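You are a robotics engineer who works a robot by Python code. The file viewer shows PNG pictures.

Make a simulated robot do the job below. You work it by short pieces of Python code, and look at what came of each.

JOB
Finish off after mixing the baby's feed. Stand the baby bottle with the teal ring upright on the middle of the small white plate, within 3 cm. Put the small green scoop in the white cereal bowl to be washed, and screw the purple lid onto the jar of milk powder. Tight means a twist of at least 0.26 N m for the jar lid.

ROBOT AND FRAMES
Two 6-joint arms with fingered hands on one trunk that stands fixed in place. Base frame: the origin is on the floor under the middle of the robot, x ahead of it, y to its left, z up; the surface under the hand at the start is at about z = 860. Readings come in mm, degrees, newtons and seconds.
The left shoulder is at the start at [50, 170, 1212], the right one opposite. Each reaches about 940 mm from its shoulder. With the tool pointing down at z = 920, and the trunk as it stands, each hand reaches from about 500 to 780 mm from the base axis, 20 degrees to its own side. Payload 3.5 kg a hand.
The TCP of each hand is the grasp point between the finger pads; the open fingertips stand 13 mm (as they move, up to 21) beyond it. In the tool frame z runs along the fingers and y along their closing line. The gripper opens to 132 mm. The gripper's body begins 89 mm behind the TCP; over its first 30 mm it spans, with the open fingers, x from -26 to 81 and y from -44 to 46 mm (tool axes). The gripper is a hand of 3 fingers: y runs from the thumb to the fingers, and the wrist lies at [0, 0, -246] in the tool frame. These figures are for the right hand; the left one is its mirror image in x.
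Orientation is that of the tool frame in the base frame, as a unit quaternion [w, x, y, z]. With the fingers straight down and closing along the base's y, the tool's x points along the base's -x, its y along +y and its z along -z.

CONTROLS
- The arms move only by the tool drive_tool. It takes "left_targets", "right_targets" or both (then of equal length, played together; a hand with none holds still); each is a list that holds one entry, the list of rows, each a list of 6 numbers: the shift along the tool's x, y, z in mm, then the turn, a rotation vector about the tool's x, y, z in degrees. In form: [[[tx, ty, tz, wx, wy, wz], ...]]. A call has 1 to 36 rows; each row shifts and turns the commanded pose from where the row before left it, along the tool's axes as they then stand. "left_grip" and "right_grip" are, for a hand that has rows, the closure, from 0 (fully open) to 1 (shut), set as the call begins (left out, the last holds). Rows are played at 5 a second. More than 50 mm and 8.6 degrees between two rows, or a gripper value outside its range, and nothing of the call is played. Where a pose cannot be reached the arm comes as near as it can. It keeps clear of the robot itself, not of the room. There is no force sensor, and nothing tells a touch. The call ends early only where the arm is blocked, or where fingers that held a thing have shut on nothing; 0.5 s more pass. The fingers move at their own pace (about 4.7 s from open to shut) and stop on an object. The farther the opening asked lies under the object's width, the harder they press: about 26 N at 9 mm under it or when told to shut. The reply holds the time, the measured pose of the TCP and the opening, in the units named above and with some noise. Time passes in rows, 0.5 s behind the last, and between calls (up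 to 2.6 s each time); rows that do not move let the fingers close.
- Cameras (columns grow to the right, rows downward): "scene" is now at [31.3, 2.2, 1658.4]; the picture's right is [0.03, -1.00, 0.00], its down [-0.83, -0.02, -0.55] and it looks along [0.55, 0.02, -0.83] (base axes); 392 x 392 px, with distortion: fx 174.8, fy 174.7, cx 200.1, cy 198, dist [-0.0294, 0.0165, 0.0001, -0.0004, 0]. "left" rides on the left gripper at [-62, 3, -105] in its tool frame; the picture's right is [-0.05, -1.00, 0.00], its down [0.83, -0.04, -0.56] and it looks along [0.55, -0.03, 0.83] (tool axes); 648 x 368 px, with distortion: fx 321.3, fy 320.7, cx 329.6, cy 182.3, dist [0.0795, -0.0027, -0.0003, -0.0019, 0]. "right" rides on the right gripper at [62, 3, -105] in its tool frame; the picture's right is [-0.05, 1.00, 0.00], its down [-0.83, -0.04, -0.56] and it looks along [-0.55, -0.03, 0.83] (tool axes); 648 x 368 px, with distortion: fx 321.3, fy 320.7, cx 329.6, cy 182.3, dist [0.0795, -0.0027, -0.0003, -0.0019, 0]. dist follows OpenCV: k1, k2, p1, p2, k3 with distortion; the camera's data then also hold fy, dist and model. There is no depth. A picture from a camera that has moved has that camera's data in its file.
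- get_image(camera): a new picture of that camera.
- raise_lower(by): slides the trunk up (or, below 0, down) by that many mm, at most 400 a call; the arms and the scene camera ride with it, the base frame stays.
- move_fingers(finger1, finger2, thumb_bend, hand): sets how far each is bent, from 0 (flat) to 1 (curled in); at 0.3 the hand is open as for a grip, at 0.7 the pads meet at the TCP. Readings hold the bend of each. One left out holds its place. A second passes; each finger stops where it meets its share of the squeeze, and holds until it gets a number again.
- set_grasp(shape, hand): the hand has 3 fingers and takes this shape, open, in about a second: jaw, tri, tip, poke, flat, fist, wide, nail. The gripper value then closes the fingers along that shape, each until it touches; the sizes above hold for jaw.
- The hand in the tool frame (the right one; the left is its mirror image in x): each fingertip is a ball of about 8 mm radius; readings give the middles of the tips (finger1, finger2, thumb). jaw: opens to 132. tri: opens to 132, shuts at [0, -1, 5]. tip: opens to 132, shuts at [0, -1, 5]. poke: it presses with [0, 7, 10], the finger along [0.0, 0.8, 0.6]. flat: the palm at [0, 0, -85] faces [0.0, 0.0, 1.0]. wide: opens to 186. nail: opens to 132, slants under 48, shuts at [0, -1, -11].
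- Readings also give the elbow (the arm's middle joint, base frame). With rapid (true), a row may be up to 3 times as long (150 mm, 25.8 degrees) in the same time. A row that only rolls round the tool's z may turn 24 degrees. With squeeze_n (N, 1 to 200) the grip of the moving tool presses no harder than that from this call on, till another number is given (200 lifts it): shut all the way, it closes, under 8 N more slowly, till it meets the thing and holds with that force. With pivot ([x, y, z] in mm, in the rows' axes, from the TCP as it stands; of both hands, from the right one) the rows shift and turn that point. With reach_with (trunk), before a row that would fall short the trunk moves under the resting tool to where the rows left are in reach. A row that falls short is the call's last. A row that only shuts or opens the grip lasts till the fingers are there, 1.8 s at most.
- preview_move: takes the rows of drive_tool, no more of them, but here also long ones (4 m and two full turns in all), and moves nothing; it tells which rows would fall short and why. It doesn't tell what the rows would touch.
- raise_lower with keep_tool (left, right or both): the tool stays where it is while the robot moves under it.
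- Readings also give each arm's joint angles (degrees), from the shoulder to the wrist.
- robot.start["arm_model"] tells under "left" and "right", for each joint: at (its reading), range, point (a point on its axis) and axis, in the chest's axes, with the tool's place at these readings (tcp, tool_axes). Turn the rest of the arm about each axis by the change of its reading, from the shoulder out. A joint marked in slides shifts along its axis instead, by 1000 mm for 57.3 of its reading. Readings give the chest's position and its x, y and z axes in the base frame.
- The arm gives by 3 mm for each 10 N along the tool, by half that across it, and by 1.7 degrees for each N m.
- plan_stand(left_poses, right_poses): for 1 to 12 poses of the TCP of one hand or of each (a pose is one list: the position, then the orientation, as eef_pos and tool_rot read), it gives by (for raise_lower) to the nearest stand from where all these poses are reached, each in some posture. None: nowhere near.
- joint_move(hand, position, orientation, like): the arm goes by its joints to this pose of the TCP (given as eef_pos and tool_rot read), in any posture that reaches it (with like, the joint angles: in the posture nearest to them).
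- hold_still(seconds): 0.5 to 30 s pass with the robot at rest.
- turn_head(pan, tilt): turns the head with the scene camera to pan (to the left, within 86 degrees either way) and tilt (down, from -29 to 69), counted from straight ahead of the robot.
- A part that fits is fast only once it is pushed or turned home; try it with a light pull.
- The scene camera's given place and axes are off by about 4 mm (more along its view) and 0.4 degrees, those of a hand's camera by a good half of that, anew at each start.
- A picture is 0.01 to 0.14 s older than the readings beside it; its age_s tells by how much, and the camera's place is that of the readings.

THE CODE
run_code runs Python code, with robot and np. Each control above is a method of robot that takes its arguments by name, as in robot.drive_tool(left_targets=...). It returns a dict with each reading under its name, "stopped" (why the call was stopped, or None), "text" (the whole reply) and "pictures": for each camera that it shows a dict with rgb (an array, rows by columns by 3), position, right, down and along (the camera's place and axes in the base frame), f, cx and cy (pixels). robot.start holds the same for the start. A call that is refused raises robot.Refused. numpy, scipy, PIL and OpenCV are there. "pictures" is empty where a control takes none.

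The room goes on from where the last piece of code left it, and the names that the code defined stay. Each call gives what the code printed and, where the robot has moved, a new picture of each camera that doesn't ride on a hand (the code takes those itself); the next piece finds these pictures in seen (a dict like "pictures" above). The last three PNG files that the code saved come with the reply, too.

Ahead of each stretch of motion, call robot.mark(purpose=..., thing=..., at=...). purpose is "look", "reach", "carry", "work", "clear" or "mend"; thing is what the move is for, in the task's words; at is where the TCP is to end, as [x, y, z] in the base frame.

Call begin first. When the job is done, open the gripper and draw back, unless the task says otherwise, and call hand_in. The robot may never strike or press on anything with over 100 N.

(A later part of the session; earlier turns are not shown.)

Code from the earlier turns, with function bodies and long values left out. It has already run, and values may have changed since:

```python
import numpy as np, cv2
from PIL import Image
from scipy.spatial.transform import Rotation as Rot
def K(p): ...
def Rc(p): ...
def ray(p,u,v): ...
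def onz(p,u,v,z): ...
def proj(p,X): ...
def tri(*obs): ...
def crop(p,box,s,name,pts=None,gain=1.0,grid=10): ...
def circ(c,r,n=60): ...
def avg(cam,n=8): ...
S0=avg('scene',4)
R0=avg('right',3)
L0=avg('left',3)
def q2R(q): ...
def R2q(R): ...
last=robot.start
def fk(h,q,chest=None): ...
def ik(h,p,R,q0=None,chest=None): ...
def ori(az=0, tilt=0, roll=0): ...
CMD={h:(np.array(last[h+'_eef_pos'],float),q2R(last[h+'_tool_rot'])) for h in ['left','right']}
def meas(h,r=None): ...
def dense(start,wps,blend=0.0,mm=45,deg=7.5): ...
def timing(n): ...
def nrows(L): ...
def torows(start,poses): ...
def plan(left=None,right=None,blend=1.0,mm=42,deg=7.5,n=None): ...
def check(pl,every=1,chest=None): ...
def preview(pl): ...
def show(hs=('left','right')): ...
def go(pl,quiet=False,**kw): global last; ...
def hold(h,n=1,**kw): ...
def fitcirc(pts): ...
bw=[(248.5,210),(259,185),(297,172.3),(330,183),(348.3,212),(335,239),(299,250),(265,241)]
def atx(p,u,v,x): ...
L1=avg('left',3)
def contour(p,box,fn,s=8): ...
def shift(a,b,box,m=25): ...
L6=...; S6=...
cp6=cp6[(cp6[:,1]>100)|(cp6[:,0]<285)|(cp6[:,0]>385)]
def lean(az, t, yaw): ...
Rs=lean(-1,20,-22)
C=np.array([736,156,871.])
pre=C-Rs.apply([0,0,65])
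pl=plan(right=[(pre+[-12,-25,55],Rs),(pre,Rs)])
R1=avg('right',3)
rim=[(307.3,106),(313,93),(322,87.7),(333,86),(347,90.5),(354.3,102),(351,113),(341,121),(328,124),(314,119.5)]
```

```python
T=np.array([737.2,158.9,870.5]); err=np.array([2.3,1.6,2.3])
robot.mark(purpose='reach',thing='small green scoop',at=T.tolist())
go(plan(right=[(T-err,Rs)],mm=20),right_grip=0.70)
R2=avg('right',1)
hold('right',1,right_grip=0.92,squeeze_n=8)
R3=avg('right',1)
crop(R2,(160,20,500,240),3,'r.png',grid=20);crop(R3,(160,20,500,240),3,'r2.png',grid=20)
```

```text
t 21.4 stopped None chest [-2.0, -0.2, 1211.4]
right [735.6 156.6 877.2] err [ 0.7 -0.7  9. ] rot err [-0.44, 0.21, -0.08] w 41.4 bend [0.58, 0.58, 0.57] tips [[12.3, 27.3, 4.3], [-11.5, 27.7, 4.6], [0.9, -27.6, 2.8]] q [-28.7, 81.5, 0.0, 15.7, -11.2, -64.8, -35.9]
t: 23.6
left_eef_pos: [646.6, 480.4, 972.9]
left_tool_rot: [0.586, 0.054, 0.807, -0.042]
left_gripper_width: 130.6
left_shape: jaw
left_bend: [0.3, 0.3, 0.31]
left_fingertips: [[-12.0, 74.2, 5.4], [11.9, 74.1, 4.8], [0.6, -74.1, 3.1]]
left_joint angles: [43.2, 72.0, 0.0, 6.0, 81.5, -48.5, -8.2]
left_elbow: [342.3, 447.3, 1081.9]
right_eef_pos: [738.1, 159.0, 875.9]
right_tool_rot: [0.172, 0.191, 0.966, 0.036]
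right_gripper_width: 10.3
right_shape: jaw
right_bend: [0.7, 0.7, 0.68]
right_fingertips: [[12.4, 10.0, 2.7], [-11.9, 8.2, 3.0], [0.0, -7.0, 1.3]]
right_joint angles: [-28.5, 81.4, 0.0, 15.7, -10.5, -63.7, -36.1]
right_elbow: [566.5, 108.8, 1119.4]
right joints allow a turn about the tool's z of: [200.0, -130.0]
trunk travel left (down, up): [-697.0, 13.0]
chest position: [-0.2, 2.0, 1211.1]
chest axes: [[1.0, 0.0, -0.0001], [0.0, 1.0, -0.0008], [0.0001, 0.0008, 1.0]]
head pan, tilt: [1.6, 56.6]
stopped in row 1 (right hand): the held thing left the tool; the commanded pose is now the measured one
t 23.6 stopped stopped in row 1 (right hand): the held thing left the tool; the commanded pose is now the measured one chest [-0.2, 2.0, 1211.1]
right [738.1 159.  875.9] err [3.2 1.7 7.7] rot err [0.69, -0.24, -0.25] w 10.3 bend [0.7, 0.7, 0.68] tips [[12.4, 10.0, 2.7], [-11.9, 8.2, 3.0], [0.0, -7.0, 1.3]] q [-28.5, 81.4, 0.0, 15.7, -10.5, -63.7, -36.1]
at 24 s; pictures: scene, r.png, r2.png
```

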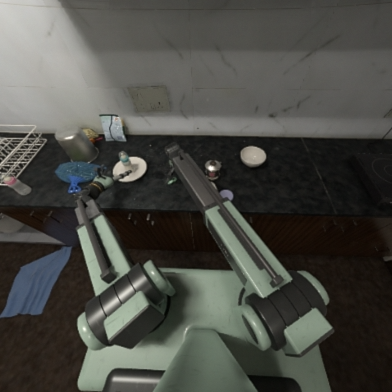

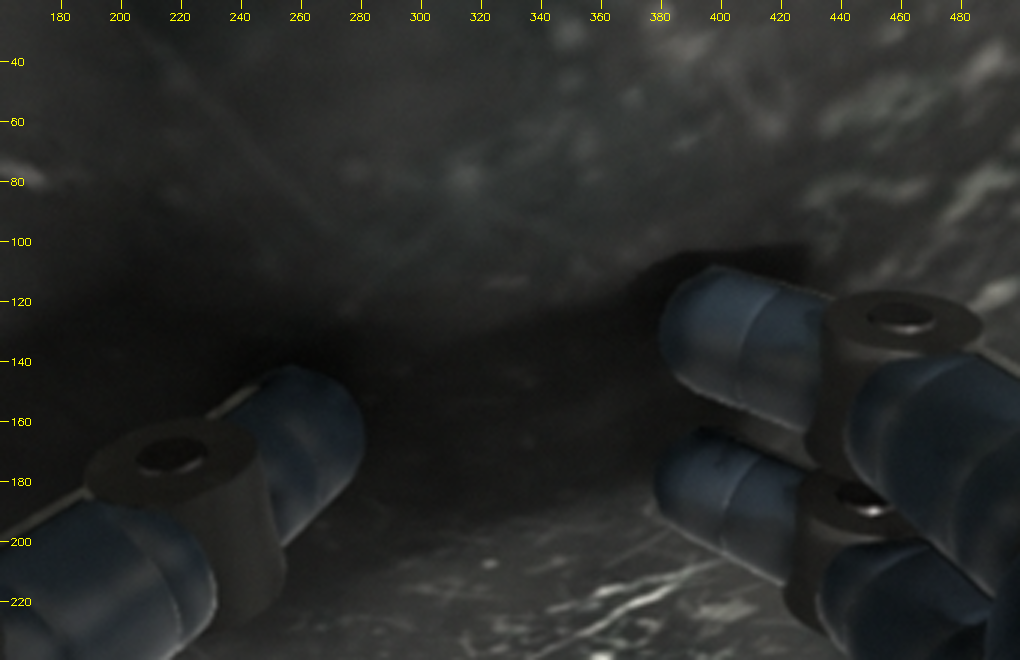

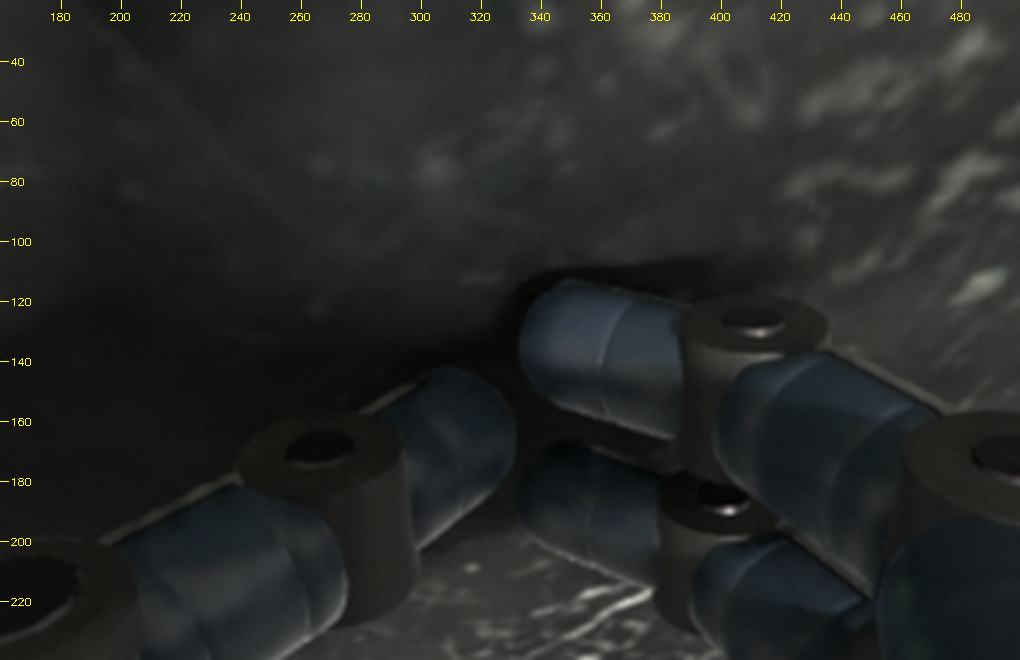

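```python
CMD['right']=meas('right')
S7=avg('scene',4);L7=avg('left',2);R7=avg('right',2)
crop(S7,(0,90,392,392),4,'s.png',grid=20,gain=1.4)
crop(L7,(0,0,648,368),2,'l.png',grid=20);crop(R2,(0,0,648,368),2,'r.png',grid=20,gain=1.3)
```

```text
at 24 s; pictures: s.png, l.png, r.png
```

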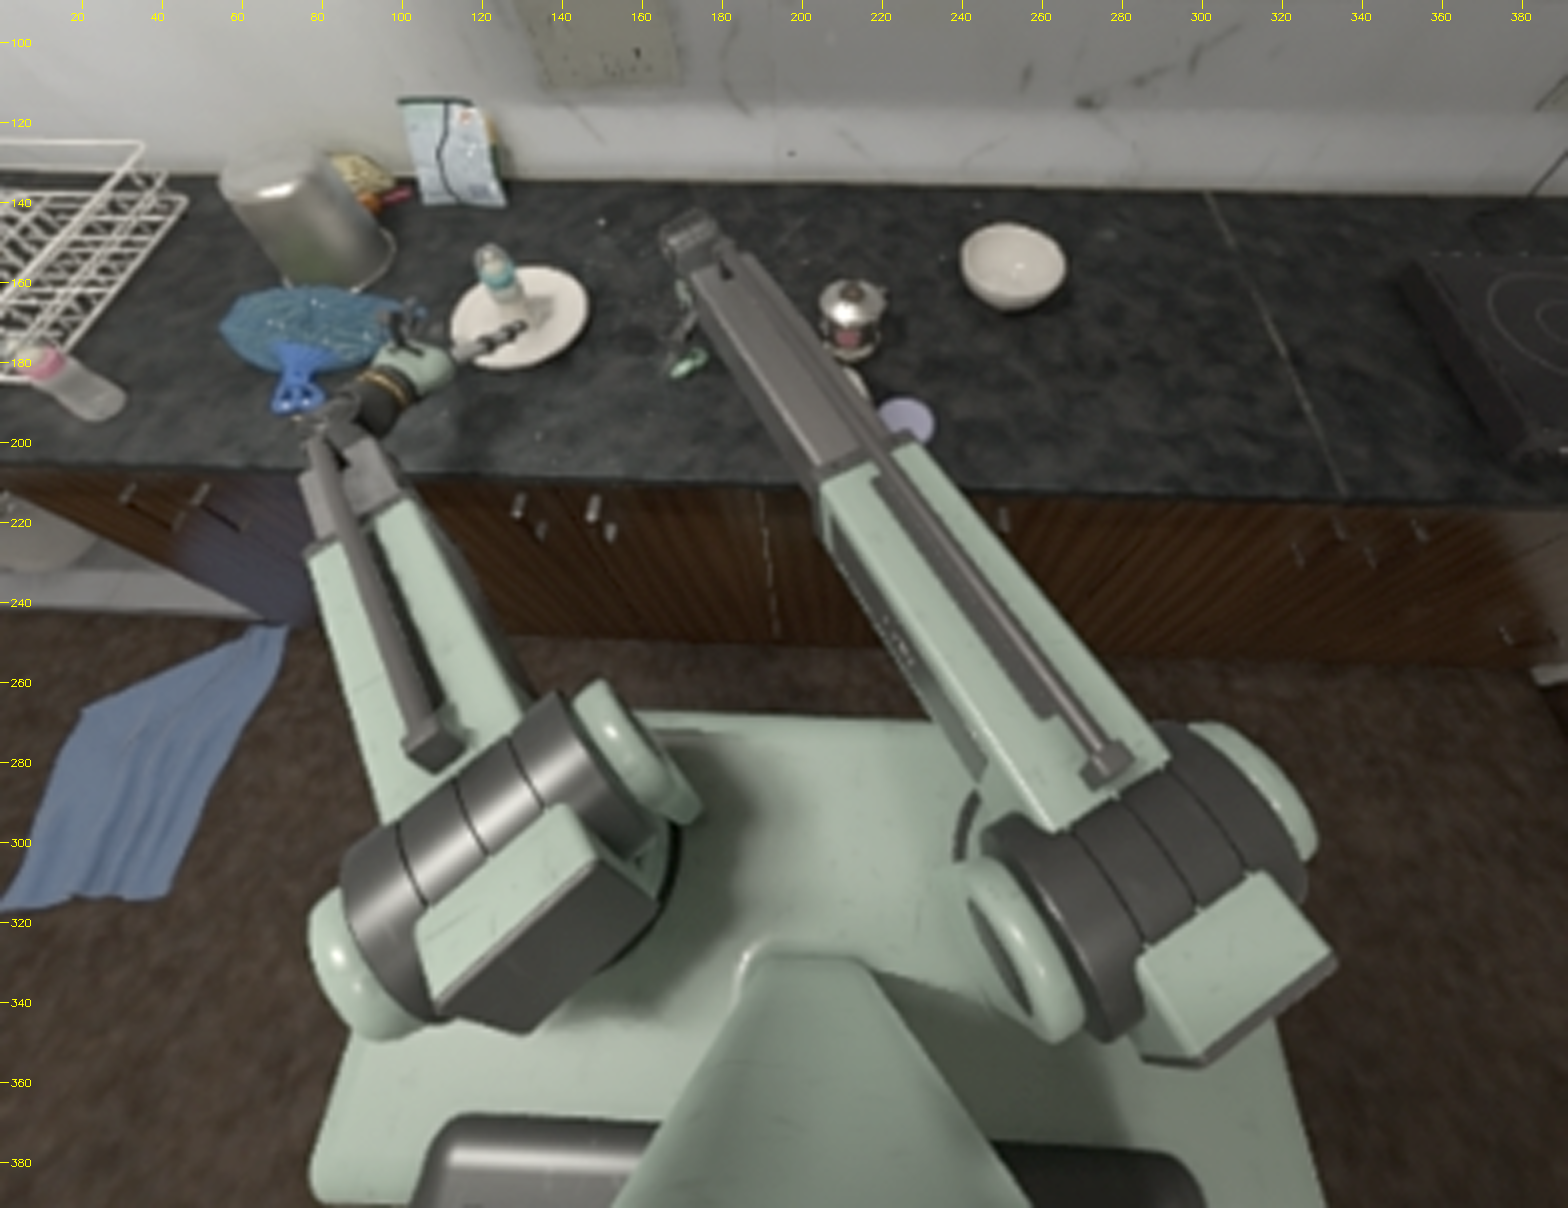

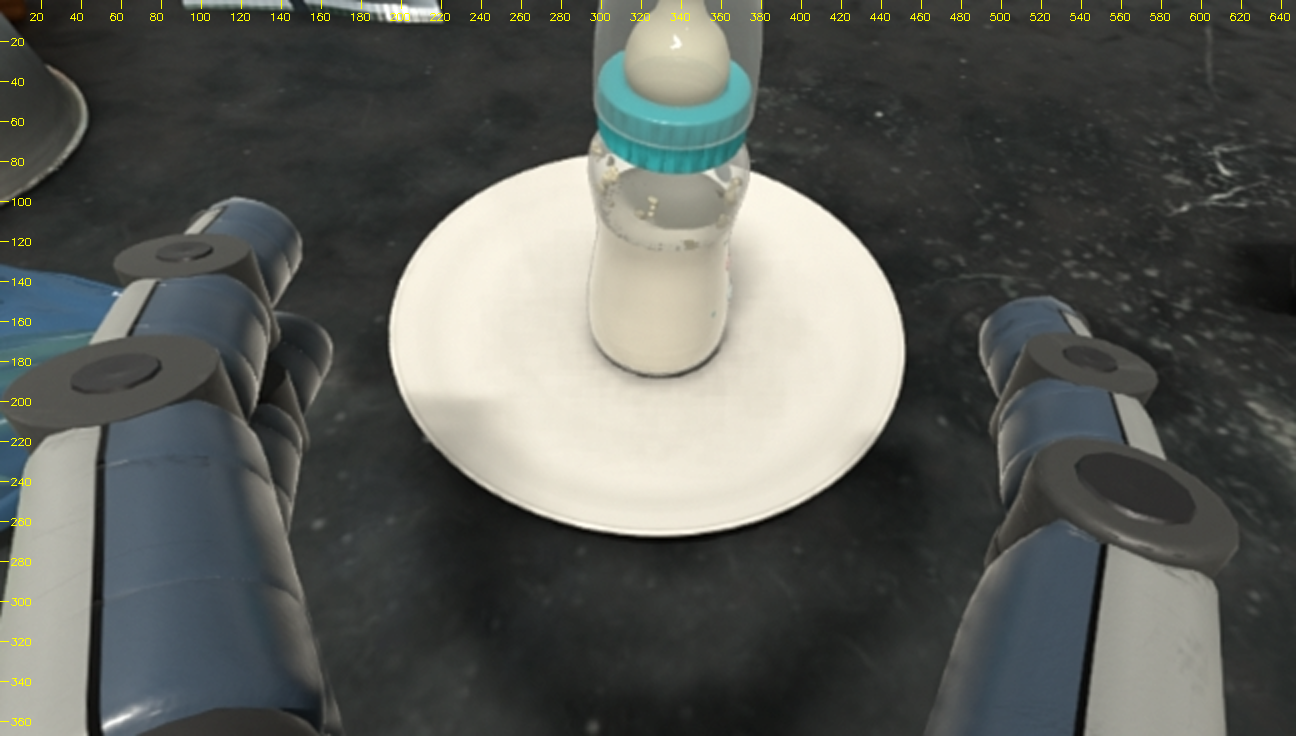

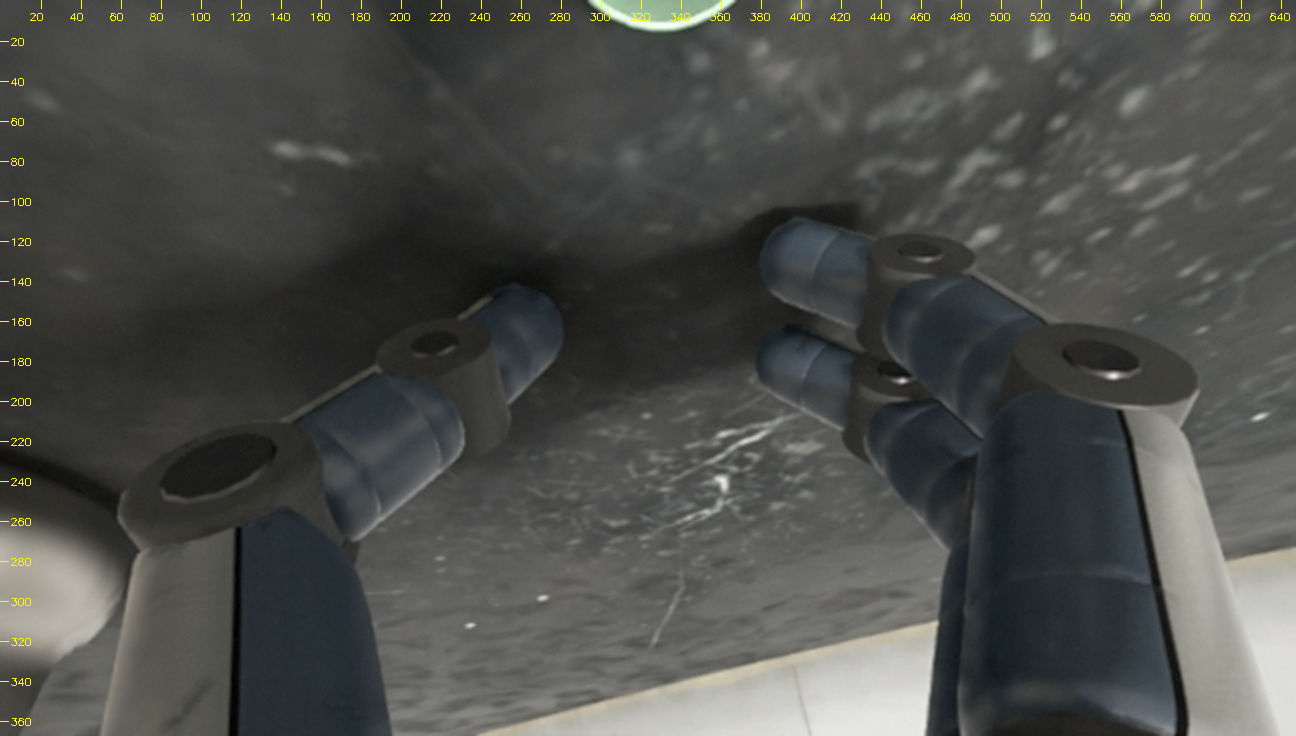

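```python
print('speck',tri((R1,322.2,153.3),(R2,323,207.3)),tri((R2,323,207.3),(L1,244.5,282.5)))
print('smudge',tri((R1,200,35.3),(R2,143,73.7)))
print('blob',tri((R1,447,74),(R2,493,117)))
print('s3',tri((R1,353.5,189),(R2,360.5,240)))
def tipspx(p,h,r=None):
    r=r or last; pp,R=meas(h,r); out=[]
    for t in r[h+'_fingertips']:
        c=pp+R.apply(t); d=c-p['position']; d/=np.linalg.norm(d); a=np.cross(d,[0,0,1]);a/=np.linalg.norm(a);b=np.cross(d,a)
        out+= [c+8*(np.cos(u)*a+np.sin(u)*b) for u in np.linspace(0,6.28,30)]
    return proj(p,out)
crop(R7,(240,0,440,230),4,'r.png',grid=20,pts=tipspx(R7,'right'),gain=1.4)
crop(S7,(155,160,195,195),20,'s.png',grid=5,gain=1.2)
crop(S6,(155,160,195,195),20,'s2.png',grid=5,gain=1.2)
for z in (873,878): print(fitcirc([onz(R2,*q,z) for q in [(293.5,0),(301,7),(314,13),(330,15.3),(346,13),(359,7),(367.5,0)]]))
```

```text
speck (array([784.8, 133.4, 858.9]), [1.0, 1.0]) (array([787.3, 133.3, 857.5]), [0.2, 0.2])
smudge (array([686.1, 114. , 851.2]), [0.2, 0.2])
blob (array([757. , 220.8, 865.6]), [0.8, 0.8])
s3 (array([840.8, 136.6, 856.2]), [0.7, 0.7])
(array([674.6, 186.4,  13.6]), np.float64(0.061123388763917534))
(array([672.9, 186.3,  12.7]), np.float64(0.05745451788987734))
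at 24 s; pictures: r.png, s.png, s2.png
```

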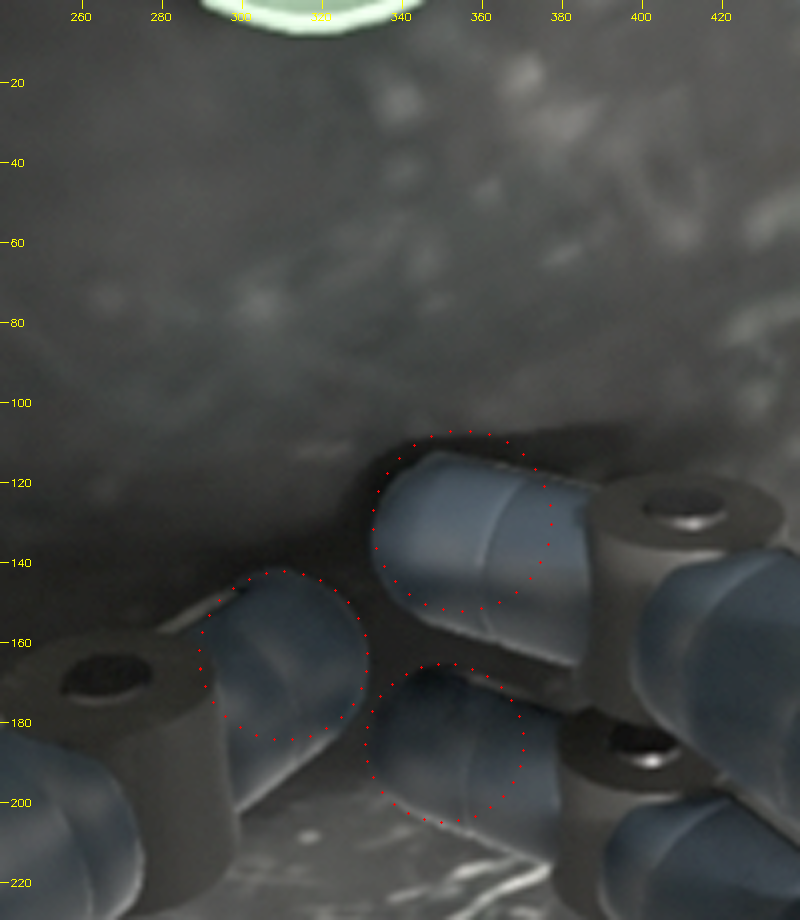

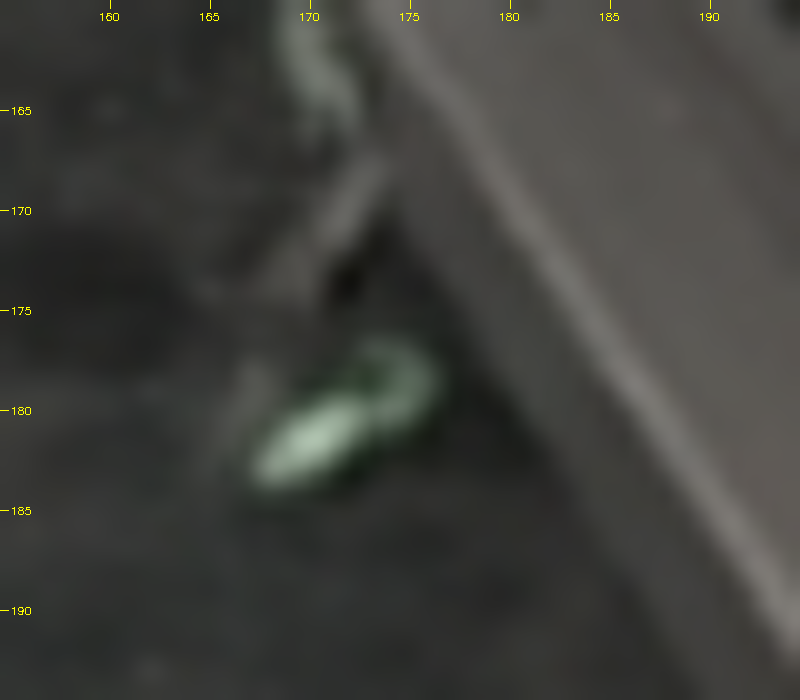

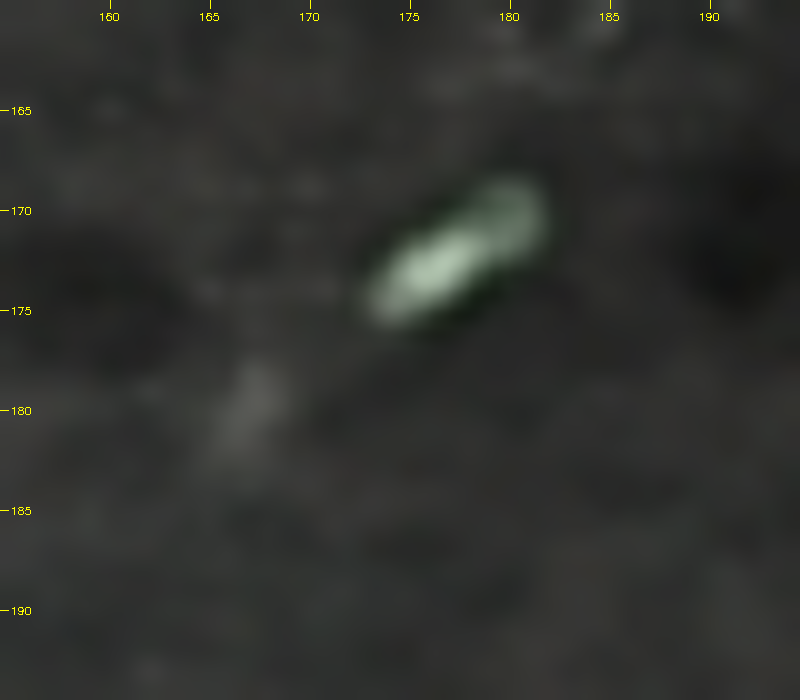

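```python
pts=tipspx(R0,'right',robot.start)
crop(R0,(90,120,200,220),6,'a.png',pts=pts,gain=1.6);crop(R0,(470,90,580,210),6,'b.png',pts=pts,gain=1.6)
pts=tipspx(L0,'left',robot.start)
crop(L0,(80,90,190,210),6,'c.png',pts=pts,gain=1.6);crop(L0,(470,120,580,220),6,'d.png',pts=pts,gain=1.6)
W=Image.new('RGB',(1320,1440))
for n,xy in zip('abcd',[(0,0),(660,0),(0,720),(660,720)]): W.paste(Image.open(n+'.png'),xy)
import os
for n in 'abcd': os.remove(n+'.png')
W.save('w.png')
for az,t in [(-20,12),(-10,10),(0,9),(10,8),(30,7)]:
  for yaw in (-35,-45):
    R_=lean(az,t,yaw); print(az,t,yaw,ik('right',np.array([673,187,876.]),R_),[R_.apply(v)[2].round(1) for v in [(0,-30,4),(12,16.6,5),(-12,16.6,5)]])
```

```text
-20 12 -35 [-32.9  82.1   0.   15.6  -9.9 -75.  -20.1] [np.float64(-5.5), np.float64(-6.4), np.float64(-1.6)]
-20 12 -45 [-32.9  82.1   0.   15.6  -9.9 -75.  -10.1] [np.float64(-6.5), np.float64(-5.7), np.float64(-1.2)]
-10 10 -35 [-32.   82.2   0.   15.6  -6.9 -74.9 -21.7] [np.float64(-6.1), np.float64(-5.6), np.float64(-1.8)]
-10 10 -45 [-32.   82.2   0.   15.6  -6.9 -74.9 -11.7] [np.float64(-6.9), np.float64(-5.0), np.float64(-1.6)]
0 9 -35 [-31.3  82.3   0.   15.5  -4.8 -74.6 -22.8] [np.float64(-6.6), np.float64(-5.0), np.float64(-1.9)]
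0 9 -45 [-31.3  82.3   0.   15.5  -4.8 -74.6 -12.8] [np.float64(-7.3), np.float64(-4.4), np.float64(-1.8)]
10 8 -35 [-30.6  82.4   0.   15.6  -2.9 -74.9 -23.8] [np.float64(-6.9), np.float64(-4.5), np.float64(-2.1)]
10 8 -45 [-30.6  82.4   0.   15.6  -2.9 -74.9 -13.8] [np.float64(-7.4), np.float64(-4.0), np.float64(-2.1)]
30 7 -35 [-29.7  82.4   0.   15.7   0.  -75.4 -25.4] [np.float64(-7.3), np.float64(-3.7), np.float64(-2.5)]
30 7 -45 [-29.7  82.4   0.   15.7   0.  -75.4 -15.4] [np.float64(-7.5), np.float64(-3.4), np.float64(-2.6)]
at 24 s; pictures: w.png
```

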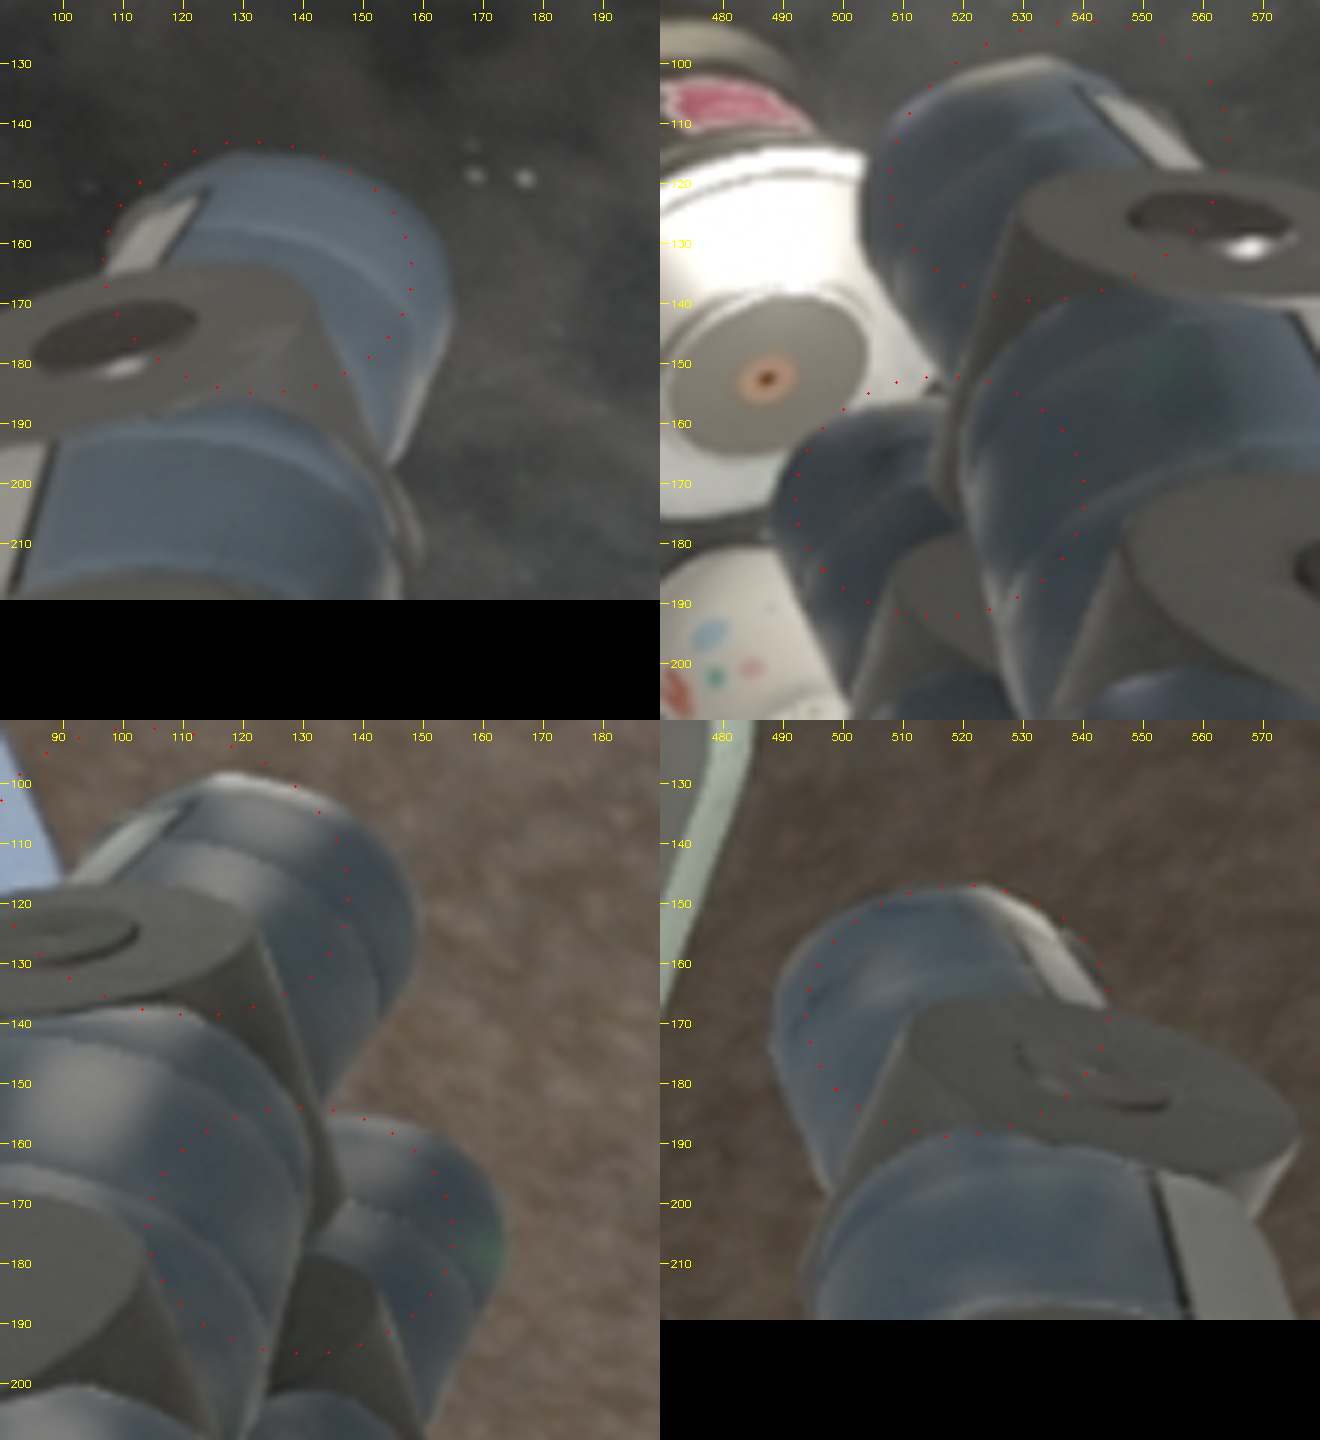

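```python
Rs=lean(-10,10.5,-36)
C=np.array([673,187,878.5])
pre=C-Rs.apply([0,0,45])
p0=CMD['right'][0]
pl=plan(right=[(p0+[-12,3,40],CMD['right'][1]),(pre,Rs)],mm=26)
robot.mark(purpose='mend',thing='small green scoop',at=C.tolist())
go(pl,right_grip=0.6)
R8=avg('right',3)
crop(R8,(220,10,440,190),5,'r.png',grid=10,gain=1.3)
```

```text
t 25.4 stopped None chest [-0.1, 2.1, 1211.2]
right [663.9 191.1 922.4] err [-1.   2.7 -0.3] rot err [-0.52, -0.12, 0.29] w 53.2 bend [0.54, 0.54, 0.54] tips [[12.5, 34.5, 5.1], [-12.2, 34.2, 4.7], [0.4, -35.8, 3.7]] q [-33.0, 86.1, 0.0, 14.9, -7.7, -78.6, -20.3]
at 25 s; pictures: scene, r.png
```

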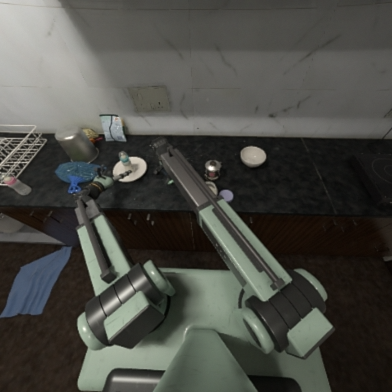

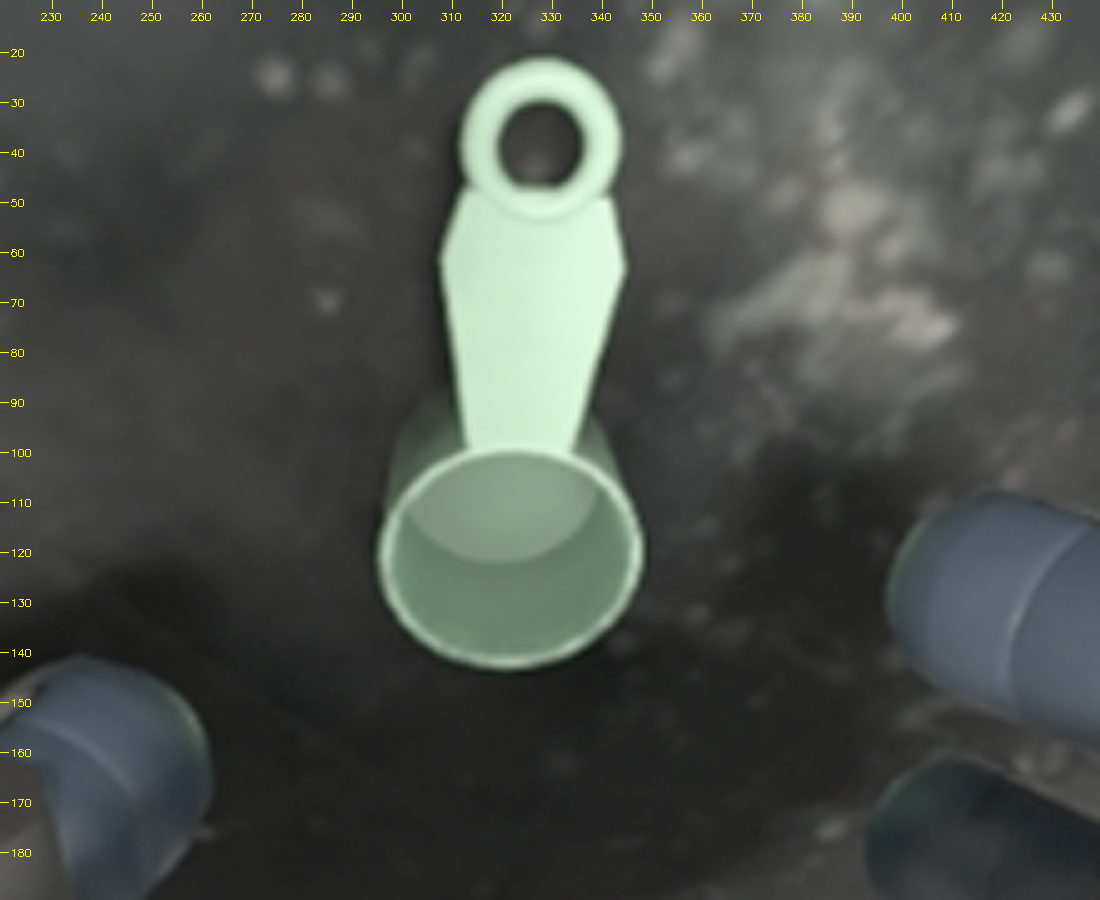

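```python
rim=[(295.6,121),(301,107.5),(311,100.7),(322,98.8),(335,101),(344,108.5),(348.2,120),(345,131),(335,140),(321,143.3),(308,140),(299,132)]
for z in (872,875,878,881): print(z,fitcirc([onz(R8,*q,z) for q in rim]),fitcirc([onz(R2,*q,z) for q in [(293.5,0),(301,7),(314,13),(330,15.3),(346,13),(359,7),(367.5,0)]])[0], onz(R8,328,38,z))
for z in (856,860): print('floor',fitcirc([onz(R8,*q,z) for q in [(302,112),(309,119),(319,122),(330,119),(339,109)]]))
print(tri((R8,321,143.3),(R2,330,15.3)))
```

```text
872 (array([674.3, 183.9,  13.5]), np.float64(0.11442988620895088)) [675.  186.4  13.7] [644.  211.9 872. ]
875 (array([672.7, 185. ,  13.2]), np.float64(0.1120140546915313)) [673.9 186.3  13.2] [643.  212.4 875. ]
878 (array([671.1, 186.1,  12.9]), np.float64(0.10959822317411373)) [672.9 186.3  12.7] [642.  212.9 878. ]
881 (array([669.5, 187.1,  12.6]), np.float64(0.10718239165672047)) [671.9 186.3  12.3] [641.  213.4 881. ]
floor (array([673.6, 184.5,  10.9]), np.float64(0.07418834642343668))
floor (array([671.7, 185.7,  10.7]), np.float64(0.07231134841142442))
(array([679. , 180.4, 884.3]), [2.0, 2.0])
at 25 s; pictures: none, as the robot has not moved
```

```python
T=np.array([672.6,187.1,878.3])
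robot.mark(purpose='reach',thing='small green scoop',at=T.tolist())
go(plan(right=[(T-[-1,2.3,-0.3],Rs)],mm=12))
R9=avg('right',1)
crop(R9,(200,10,460,230),4,'r.png',grid=10,gain=1.3)
```

```text
t 27.0 stopped None chest [-0.1, 2.1, 1211.2]
right [673.2 184.7 877.5] err [-0.4 -0.1 -1.1] rot err [-0.23, 0.02, 0.31] w 53.2 bend [0.54, 0.54, 0.54] tips [[12.5, 34.5, 5.1], [-12.2, 34.2, 4.7], [0.4, -35.8, 3.7]] q [-32.0, 82.5, 0.0, 15.4, -7.3, -74.8, -20.8]
at 27 s; pictures: scene, r.png
```

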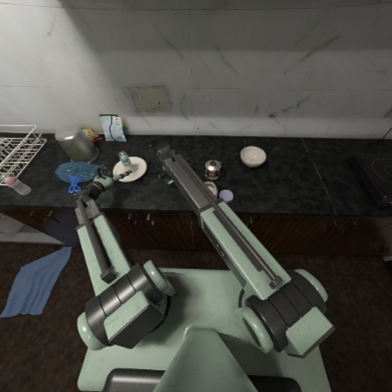

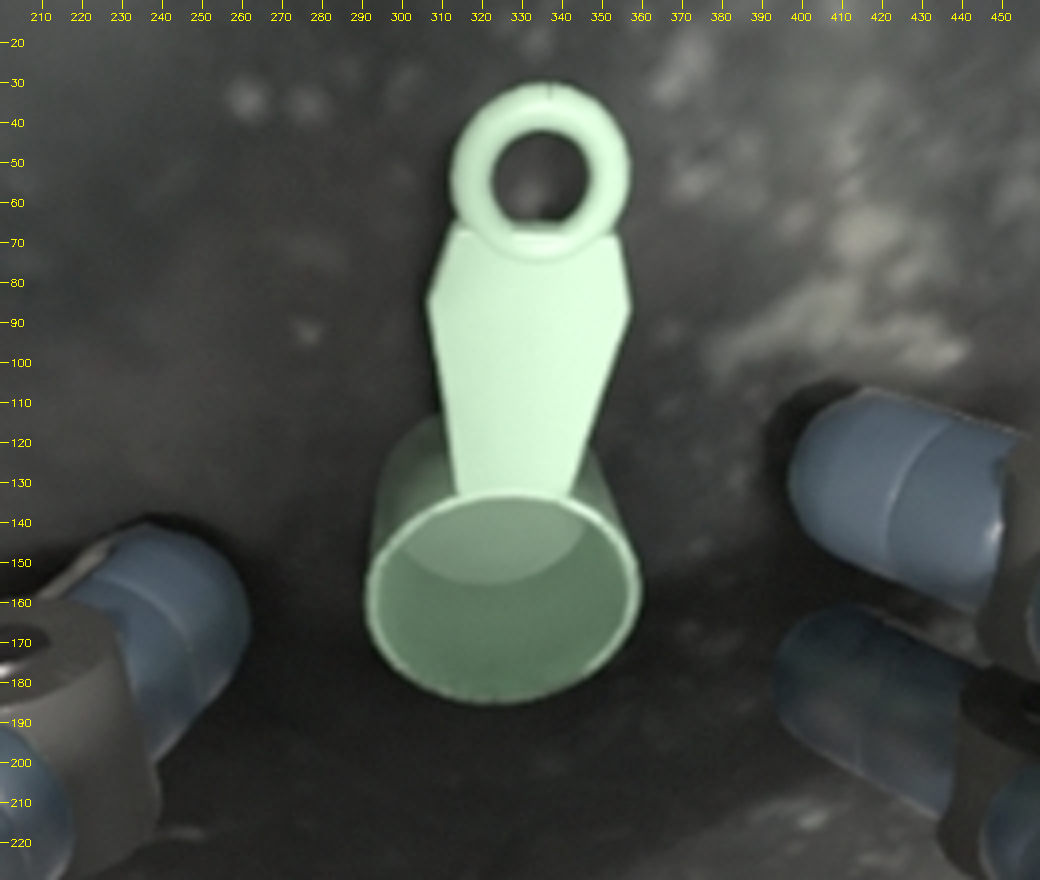

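```python
print('hole',tri((R8,328,38),(R9,334.8,53)),'cup',tri((R8,321.9,121),(R9,325.4,158.7)))
print('table',tri((R8,274.5,25),(R9,261.5,34)),tri((R8,285,70),(R9,277,93)),tri((R8,408,75),(R9,437,97.5)))
rim=[(291,160),(298,143),(312,134),(327,132),(342,134),(354,143),(359.7,157),(355,172),(342,182),(324,185.5),(307,182),(295,172)]
for z in (869,872,875,878): print(z,fitcirc([onz(R9,*q,z) for q in rim]))
pp,R=meas('right');print([pp+R.apply(t) for t in [(12,17,5),(-12,17,5),(0,-20,4)]])
```

```text
hole (array([631. , 218.3, 911.6]), [0.1, 0.1]) cup (array([667.9, 188.7, 883.3]), [0.5, 0.5])
table (array([633.7, 189.7, 839.4]), [0.8, 0.8]) (array([644.1, 187.9, 868.7]), [0.9, 0.9]) (array([683.5, 230.1, 868.2]), [0.3, 0.3])
869 (array([678.8, 182.3,  14.1]), np.float64(0.17403462910648107))
872 (array([676.8, 183.6,  13.7]), np.float64(0.16889581131797682))
875 (array([674.7, 185. ,  13.2]), np.float64(0.16375699352938441))
878 (array([672.6, 186.3,  12.8]), np.float64(0.1586181757408126))
[array([674.3, 205.3, 871.9]), array([693.5, 191.4, 875.9]), array([662.4, 168.3, 872. ])]
at 27 s; pictures: none, as the robot has not moved
```

```python
hold('right',1,right_grip=0.92,squeeze_n=6)
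R10=avg('right',1)
crop(R10,(200,10,460,230),4,'r.png',grid=10,gain=1.3)
```

```text
t 28.3 stopped None chest [-0.1, 2.1, 1211.2]
right [673.  185.1 877.5] err [-0.6  0.3 -1.1] rot err [-0.23, 0.02, 0.31] w 20.8 bend [0.64, 0.66, 0.64] tips [[11.8, 18.4, 4.3], [-11.5, 16.5, 3.7], [0.4, -18.3, 3.9]] q [-32.1, 82.5, 0.0, 15.4, -7.3, -74.7, -20.8]
at 28 s; pictures: scene, r.png
```

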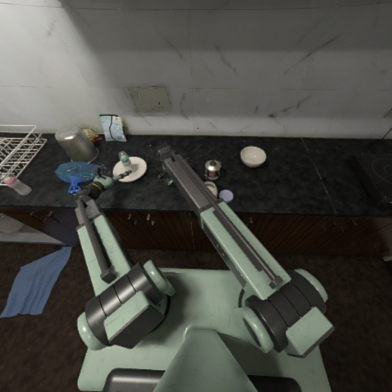

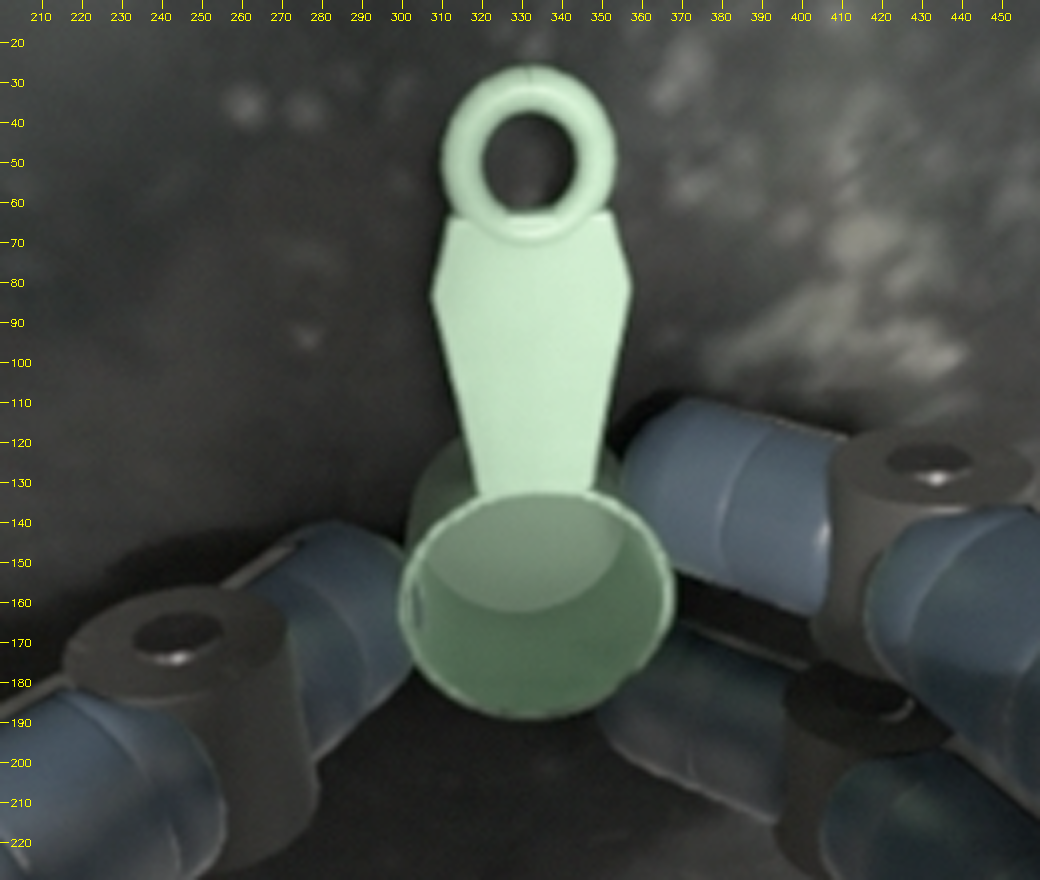

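```python
Rw=ori(-8,28)
Wp=np.array([836,-278,893.])
p0=CMD['right'][0]
pl=plan(right=[(p0+[-3,-8,70],Rs),(np.array([690,100,1020.]),lean(-9,14,-30)),(np.array([800,-225,1020.]),Rw),(np.array([815,-276,965.]),Rw)],mm=40)
check(pl,2);print(ik('right',Wp,Rw))
robot.mark(purpose='carry',thing='small green scoop',at=Wp.tolist())
go(pl)
R11=avg('right',2);S11=avg('scene',3)
crop(R11,(0,0,648,368),2,'r.png',grid=20)
```

```text
right 0 [673.  183.2 892.2] [-31.8  83.5   0.   15.2  -7.2 -75.8 -20.9] 
right 2 [674.1 164.7 954.7] [-30.5  88.7   0.   14.4  -7.3 -80.3 -23.8] 
right 4 [ 687.7  110.7 1006.3] [-26.4  93.    0.   13.2  -7.9 -82.  -32.4] 
right 6 [ 710.   41. 1020.] [-20.5  94.    0.   12.2  -8.5 -79.8 -42.9] 
right 8 [ 735.2  -33.4 1020. ] [-13.9  93.7   0.   11.6  -8.2 -75.7 -54.2] 
right 10 [ 760.3 -107.8 1020. ] [ -7.1  93.2   0.   11.6  -6.9 -71.3 -65.9] 
right 12 [ 785.5 -182.2 1020. ] [ -0.2  92.6   0.   12.   -4.3 -66.8 -78. ] 
right 14 [ 806.5 -247.   995.6] [  5.6  90.1   0.   12.9  -1.3 -62.2 -87.2] 
right 16 [ 815. -276.  965.] [  8.   87.4   0.   13.6   0.  -59.4 -90. ] 
[  8.   81.5   0.   15.2  -0.  -53.5 -89.9]
t 32.9 stopped None chest [0.3, 0.4, 1210.0]
right [ 815.5 -273.9  965.9] err [0.5 2.1 0.9] rot err [-0.19, 0.16, 0.26] w 20.2 bend [0.64, 0.66, 0.64] tips [[11.8, 18.4, 4.3], [-12.2, 15.2, 4.0], [-0.1, -18.2, 3.2]] q [7.7, 87.6, 0.0, 13.7, -0.3, -59.8, -89.9]
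at 33 s; pictures: scene, r.png
```

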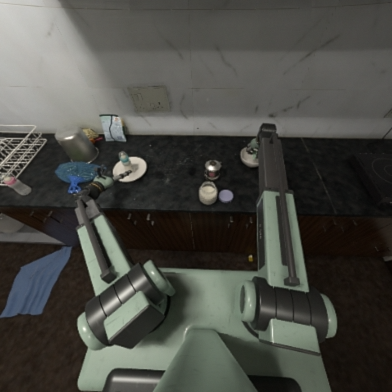

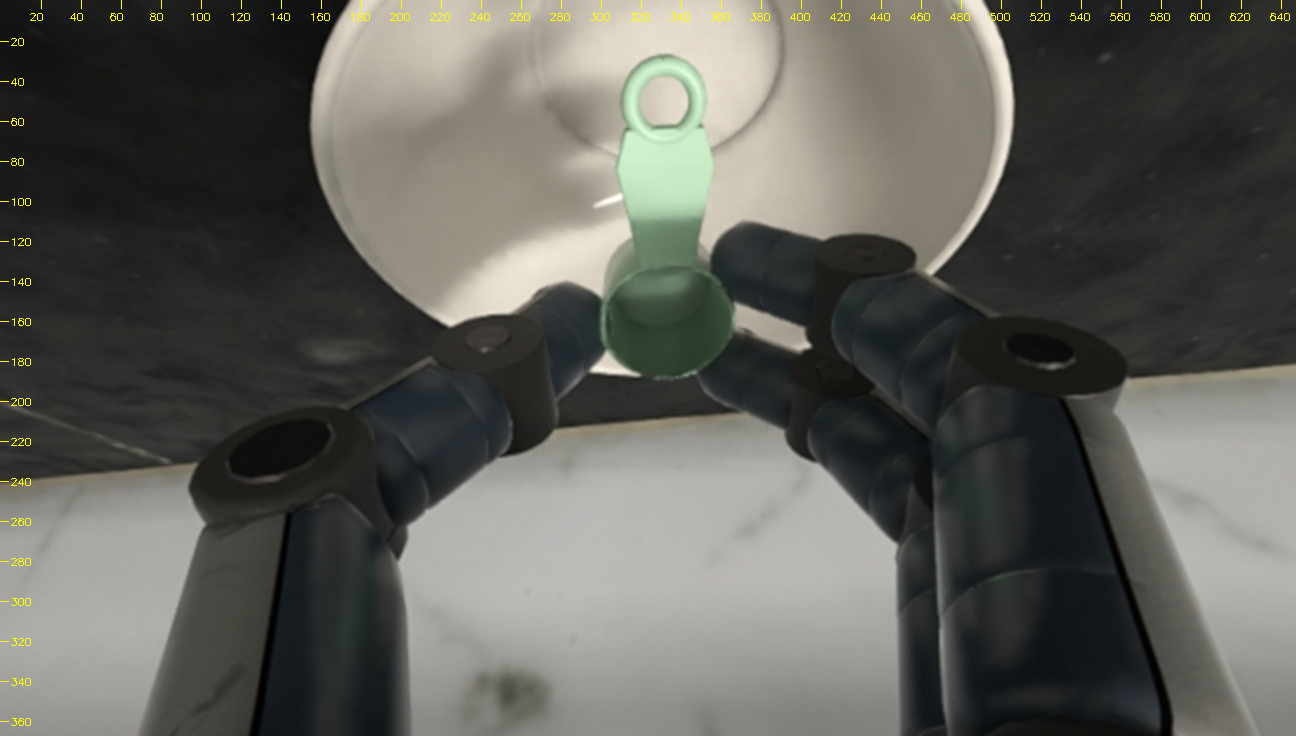

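```python
rim=[(173,0),(160,27),(155,60),(162,97),(185,133),(220,161),(305,187),(468,134),(490,106),(503,76),(507,50),(503,22),(493,0)]
fl=[(263,20),(268,45),(283,65),(305,77),(360,73),(378,59),(390,37),(391,10)]
fl0=[(280.5,191),(287,203),(301,208),(315,204),(322,192),(317,180)]
for z in (915,920,925,930,935): print(z,fitcirc([onz(R11,*q,z) for q in rim])[0],fitcirc([onz(R0,*q,z) for q in bw])[0])
for z in (860,865,870,875): print(z,fitcirc([onz(R11,*q,z) for q in fl])[0],fitcirc([onz(R0,*q,z) for q in fl0])[0])
```

```text
915 [ 845.8 -278.2   83. ] [ 840.1 -279.9   78.2]
920 [ 840.  -277.3   79.3] [ 836.  -279.    77.2]
925 [ 834.2 -276.3   75.7] [ 832.  -278.2   76.2]
930 [ 828.3 -275.4   72. ] [ 827.9 -277.3   75.2]
935 [ 822.5 -274.4   68.4] [ 823.8 -276.5   74.2]
860 [ 837.7 -277.2   37.2] [ 834.3 -278.6   35.6]
865 [ 834.  -276.6   36.1] [ 830.8 -277.9   35.2]
870 [ 830.3 -276.    35. ] [ 827.2 -277.2   34.8]
875 [ 826.6 -275.4   33.9] [ 823.7 -276.5   34.4]
at 33 s; pictures: none, as the robot has not moved
```

```python
Wp=np.array([838,-279,890.])
robot.mark(purpose='carry',thing='small green scoop',at=Wp.tolist())
go(plan(right=[(Wp,Rw)],mm=20))
R12=avg('right',1)
robot.mark(purpose='clear',thing='small green scoop',at=[805,-272,985])
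hold('right',1,right_grip=0.68)
R13=avg('right',1)
crop(R12,(0,0,648,368),2,'r.png',grid=20);crop(R13,(0,0,648,368),2,'r2.png',grid=20)
# jar and lid model from the first pictures
lid0=[(388,12),(391,28),(400,39.5),(416,44),(432,39),(445,26),(452,12),(454,0)]
for z in (865,875,880): print('lid',z,fitcirc([onz(R0,*q,z) for q in lid0]))
jr=[(511,0),(512,15),(517,28),(526,35.5),(538,37.5),(555,34.5),(572,24),(585,10),(591,0)]
for z in (950,960,970,980): print('jar rim',z,fitcirc([onz(R0,*q,z) for q in jr]),onz(S0,207.9-2.1,186.6+1.1,z),onz(L0,641,50,z))
```

```text
t 34.5 stopped None chest [0.3, 0.4, 1210.1]
right [ 839.7 -278.   891.7] err [1.7 1.  1.7] rot err [-0.29, -0.16, 0.13] w 20.3 bend [0.64, 0.66, 0.64] tips [[11.8, 18.4, 4.3], [-12.2, 15.2, 4.0], [-0.1, -18.2, 3.2]] q [7.7, 81.4, 0.0, 15.3, -0.3, -53.2, -89.9]
t 35.7 stopped None chest [0.3, 0.4, 1210.0]
right [ 839.6 -277.9  891.7] err [1.6 1.1 1.7] rot err [-0.29, -0.16, 0.13] w 42.3 bend [0.57, 0.57, 0.57] tips [[11.5, 29.0, 5.1], [-11.7, 29.4, 5.0], [0.1, -29.5, 4.3]] q [7.7, 81.4, 0.0, 15.3, -0.3, -53.2, -89.9]
lid 865 (array([ 571.8, -108.1,   38.2]), np.float64(0.13934695239513603))
lid 875 (array([ 570.7, -110.4,   37.3]), np.float64(0.13619430641334634))
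lid 880 (array([ 570.1, -111.6,   36.9]), np.float64(0.1346179834224288))
jar rim 950 (array([560.2,  -8.2,  36. ]), np.float64(0.660102720659402)) [561.3 -11.9 950. ] [535.9  15.5 950. ]
jar rim 960 (array([559.1, -14. ,  35. ]), np.float64(0.6416124483714117)) [553.8 -11.7 960. ] [537.7  24.2 960. ]
jar rim 970 (array([558. , -19.7,  34. ]), np.float64(0.6231221760837943)) [546.3 -11.5 970. ] [539.5  33.  970. ]
jar rim 980 (array([556.9, -25.4,  33. ]), np.float64(0.604631903796308)) [538.8 -11.3 980. ] [541.3  41.8 980. ]
at 36 s; pictures: scene, r.png, r2.png
```

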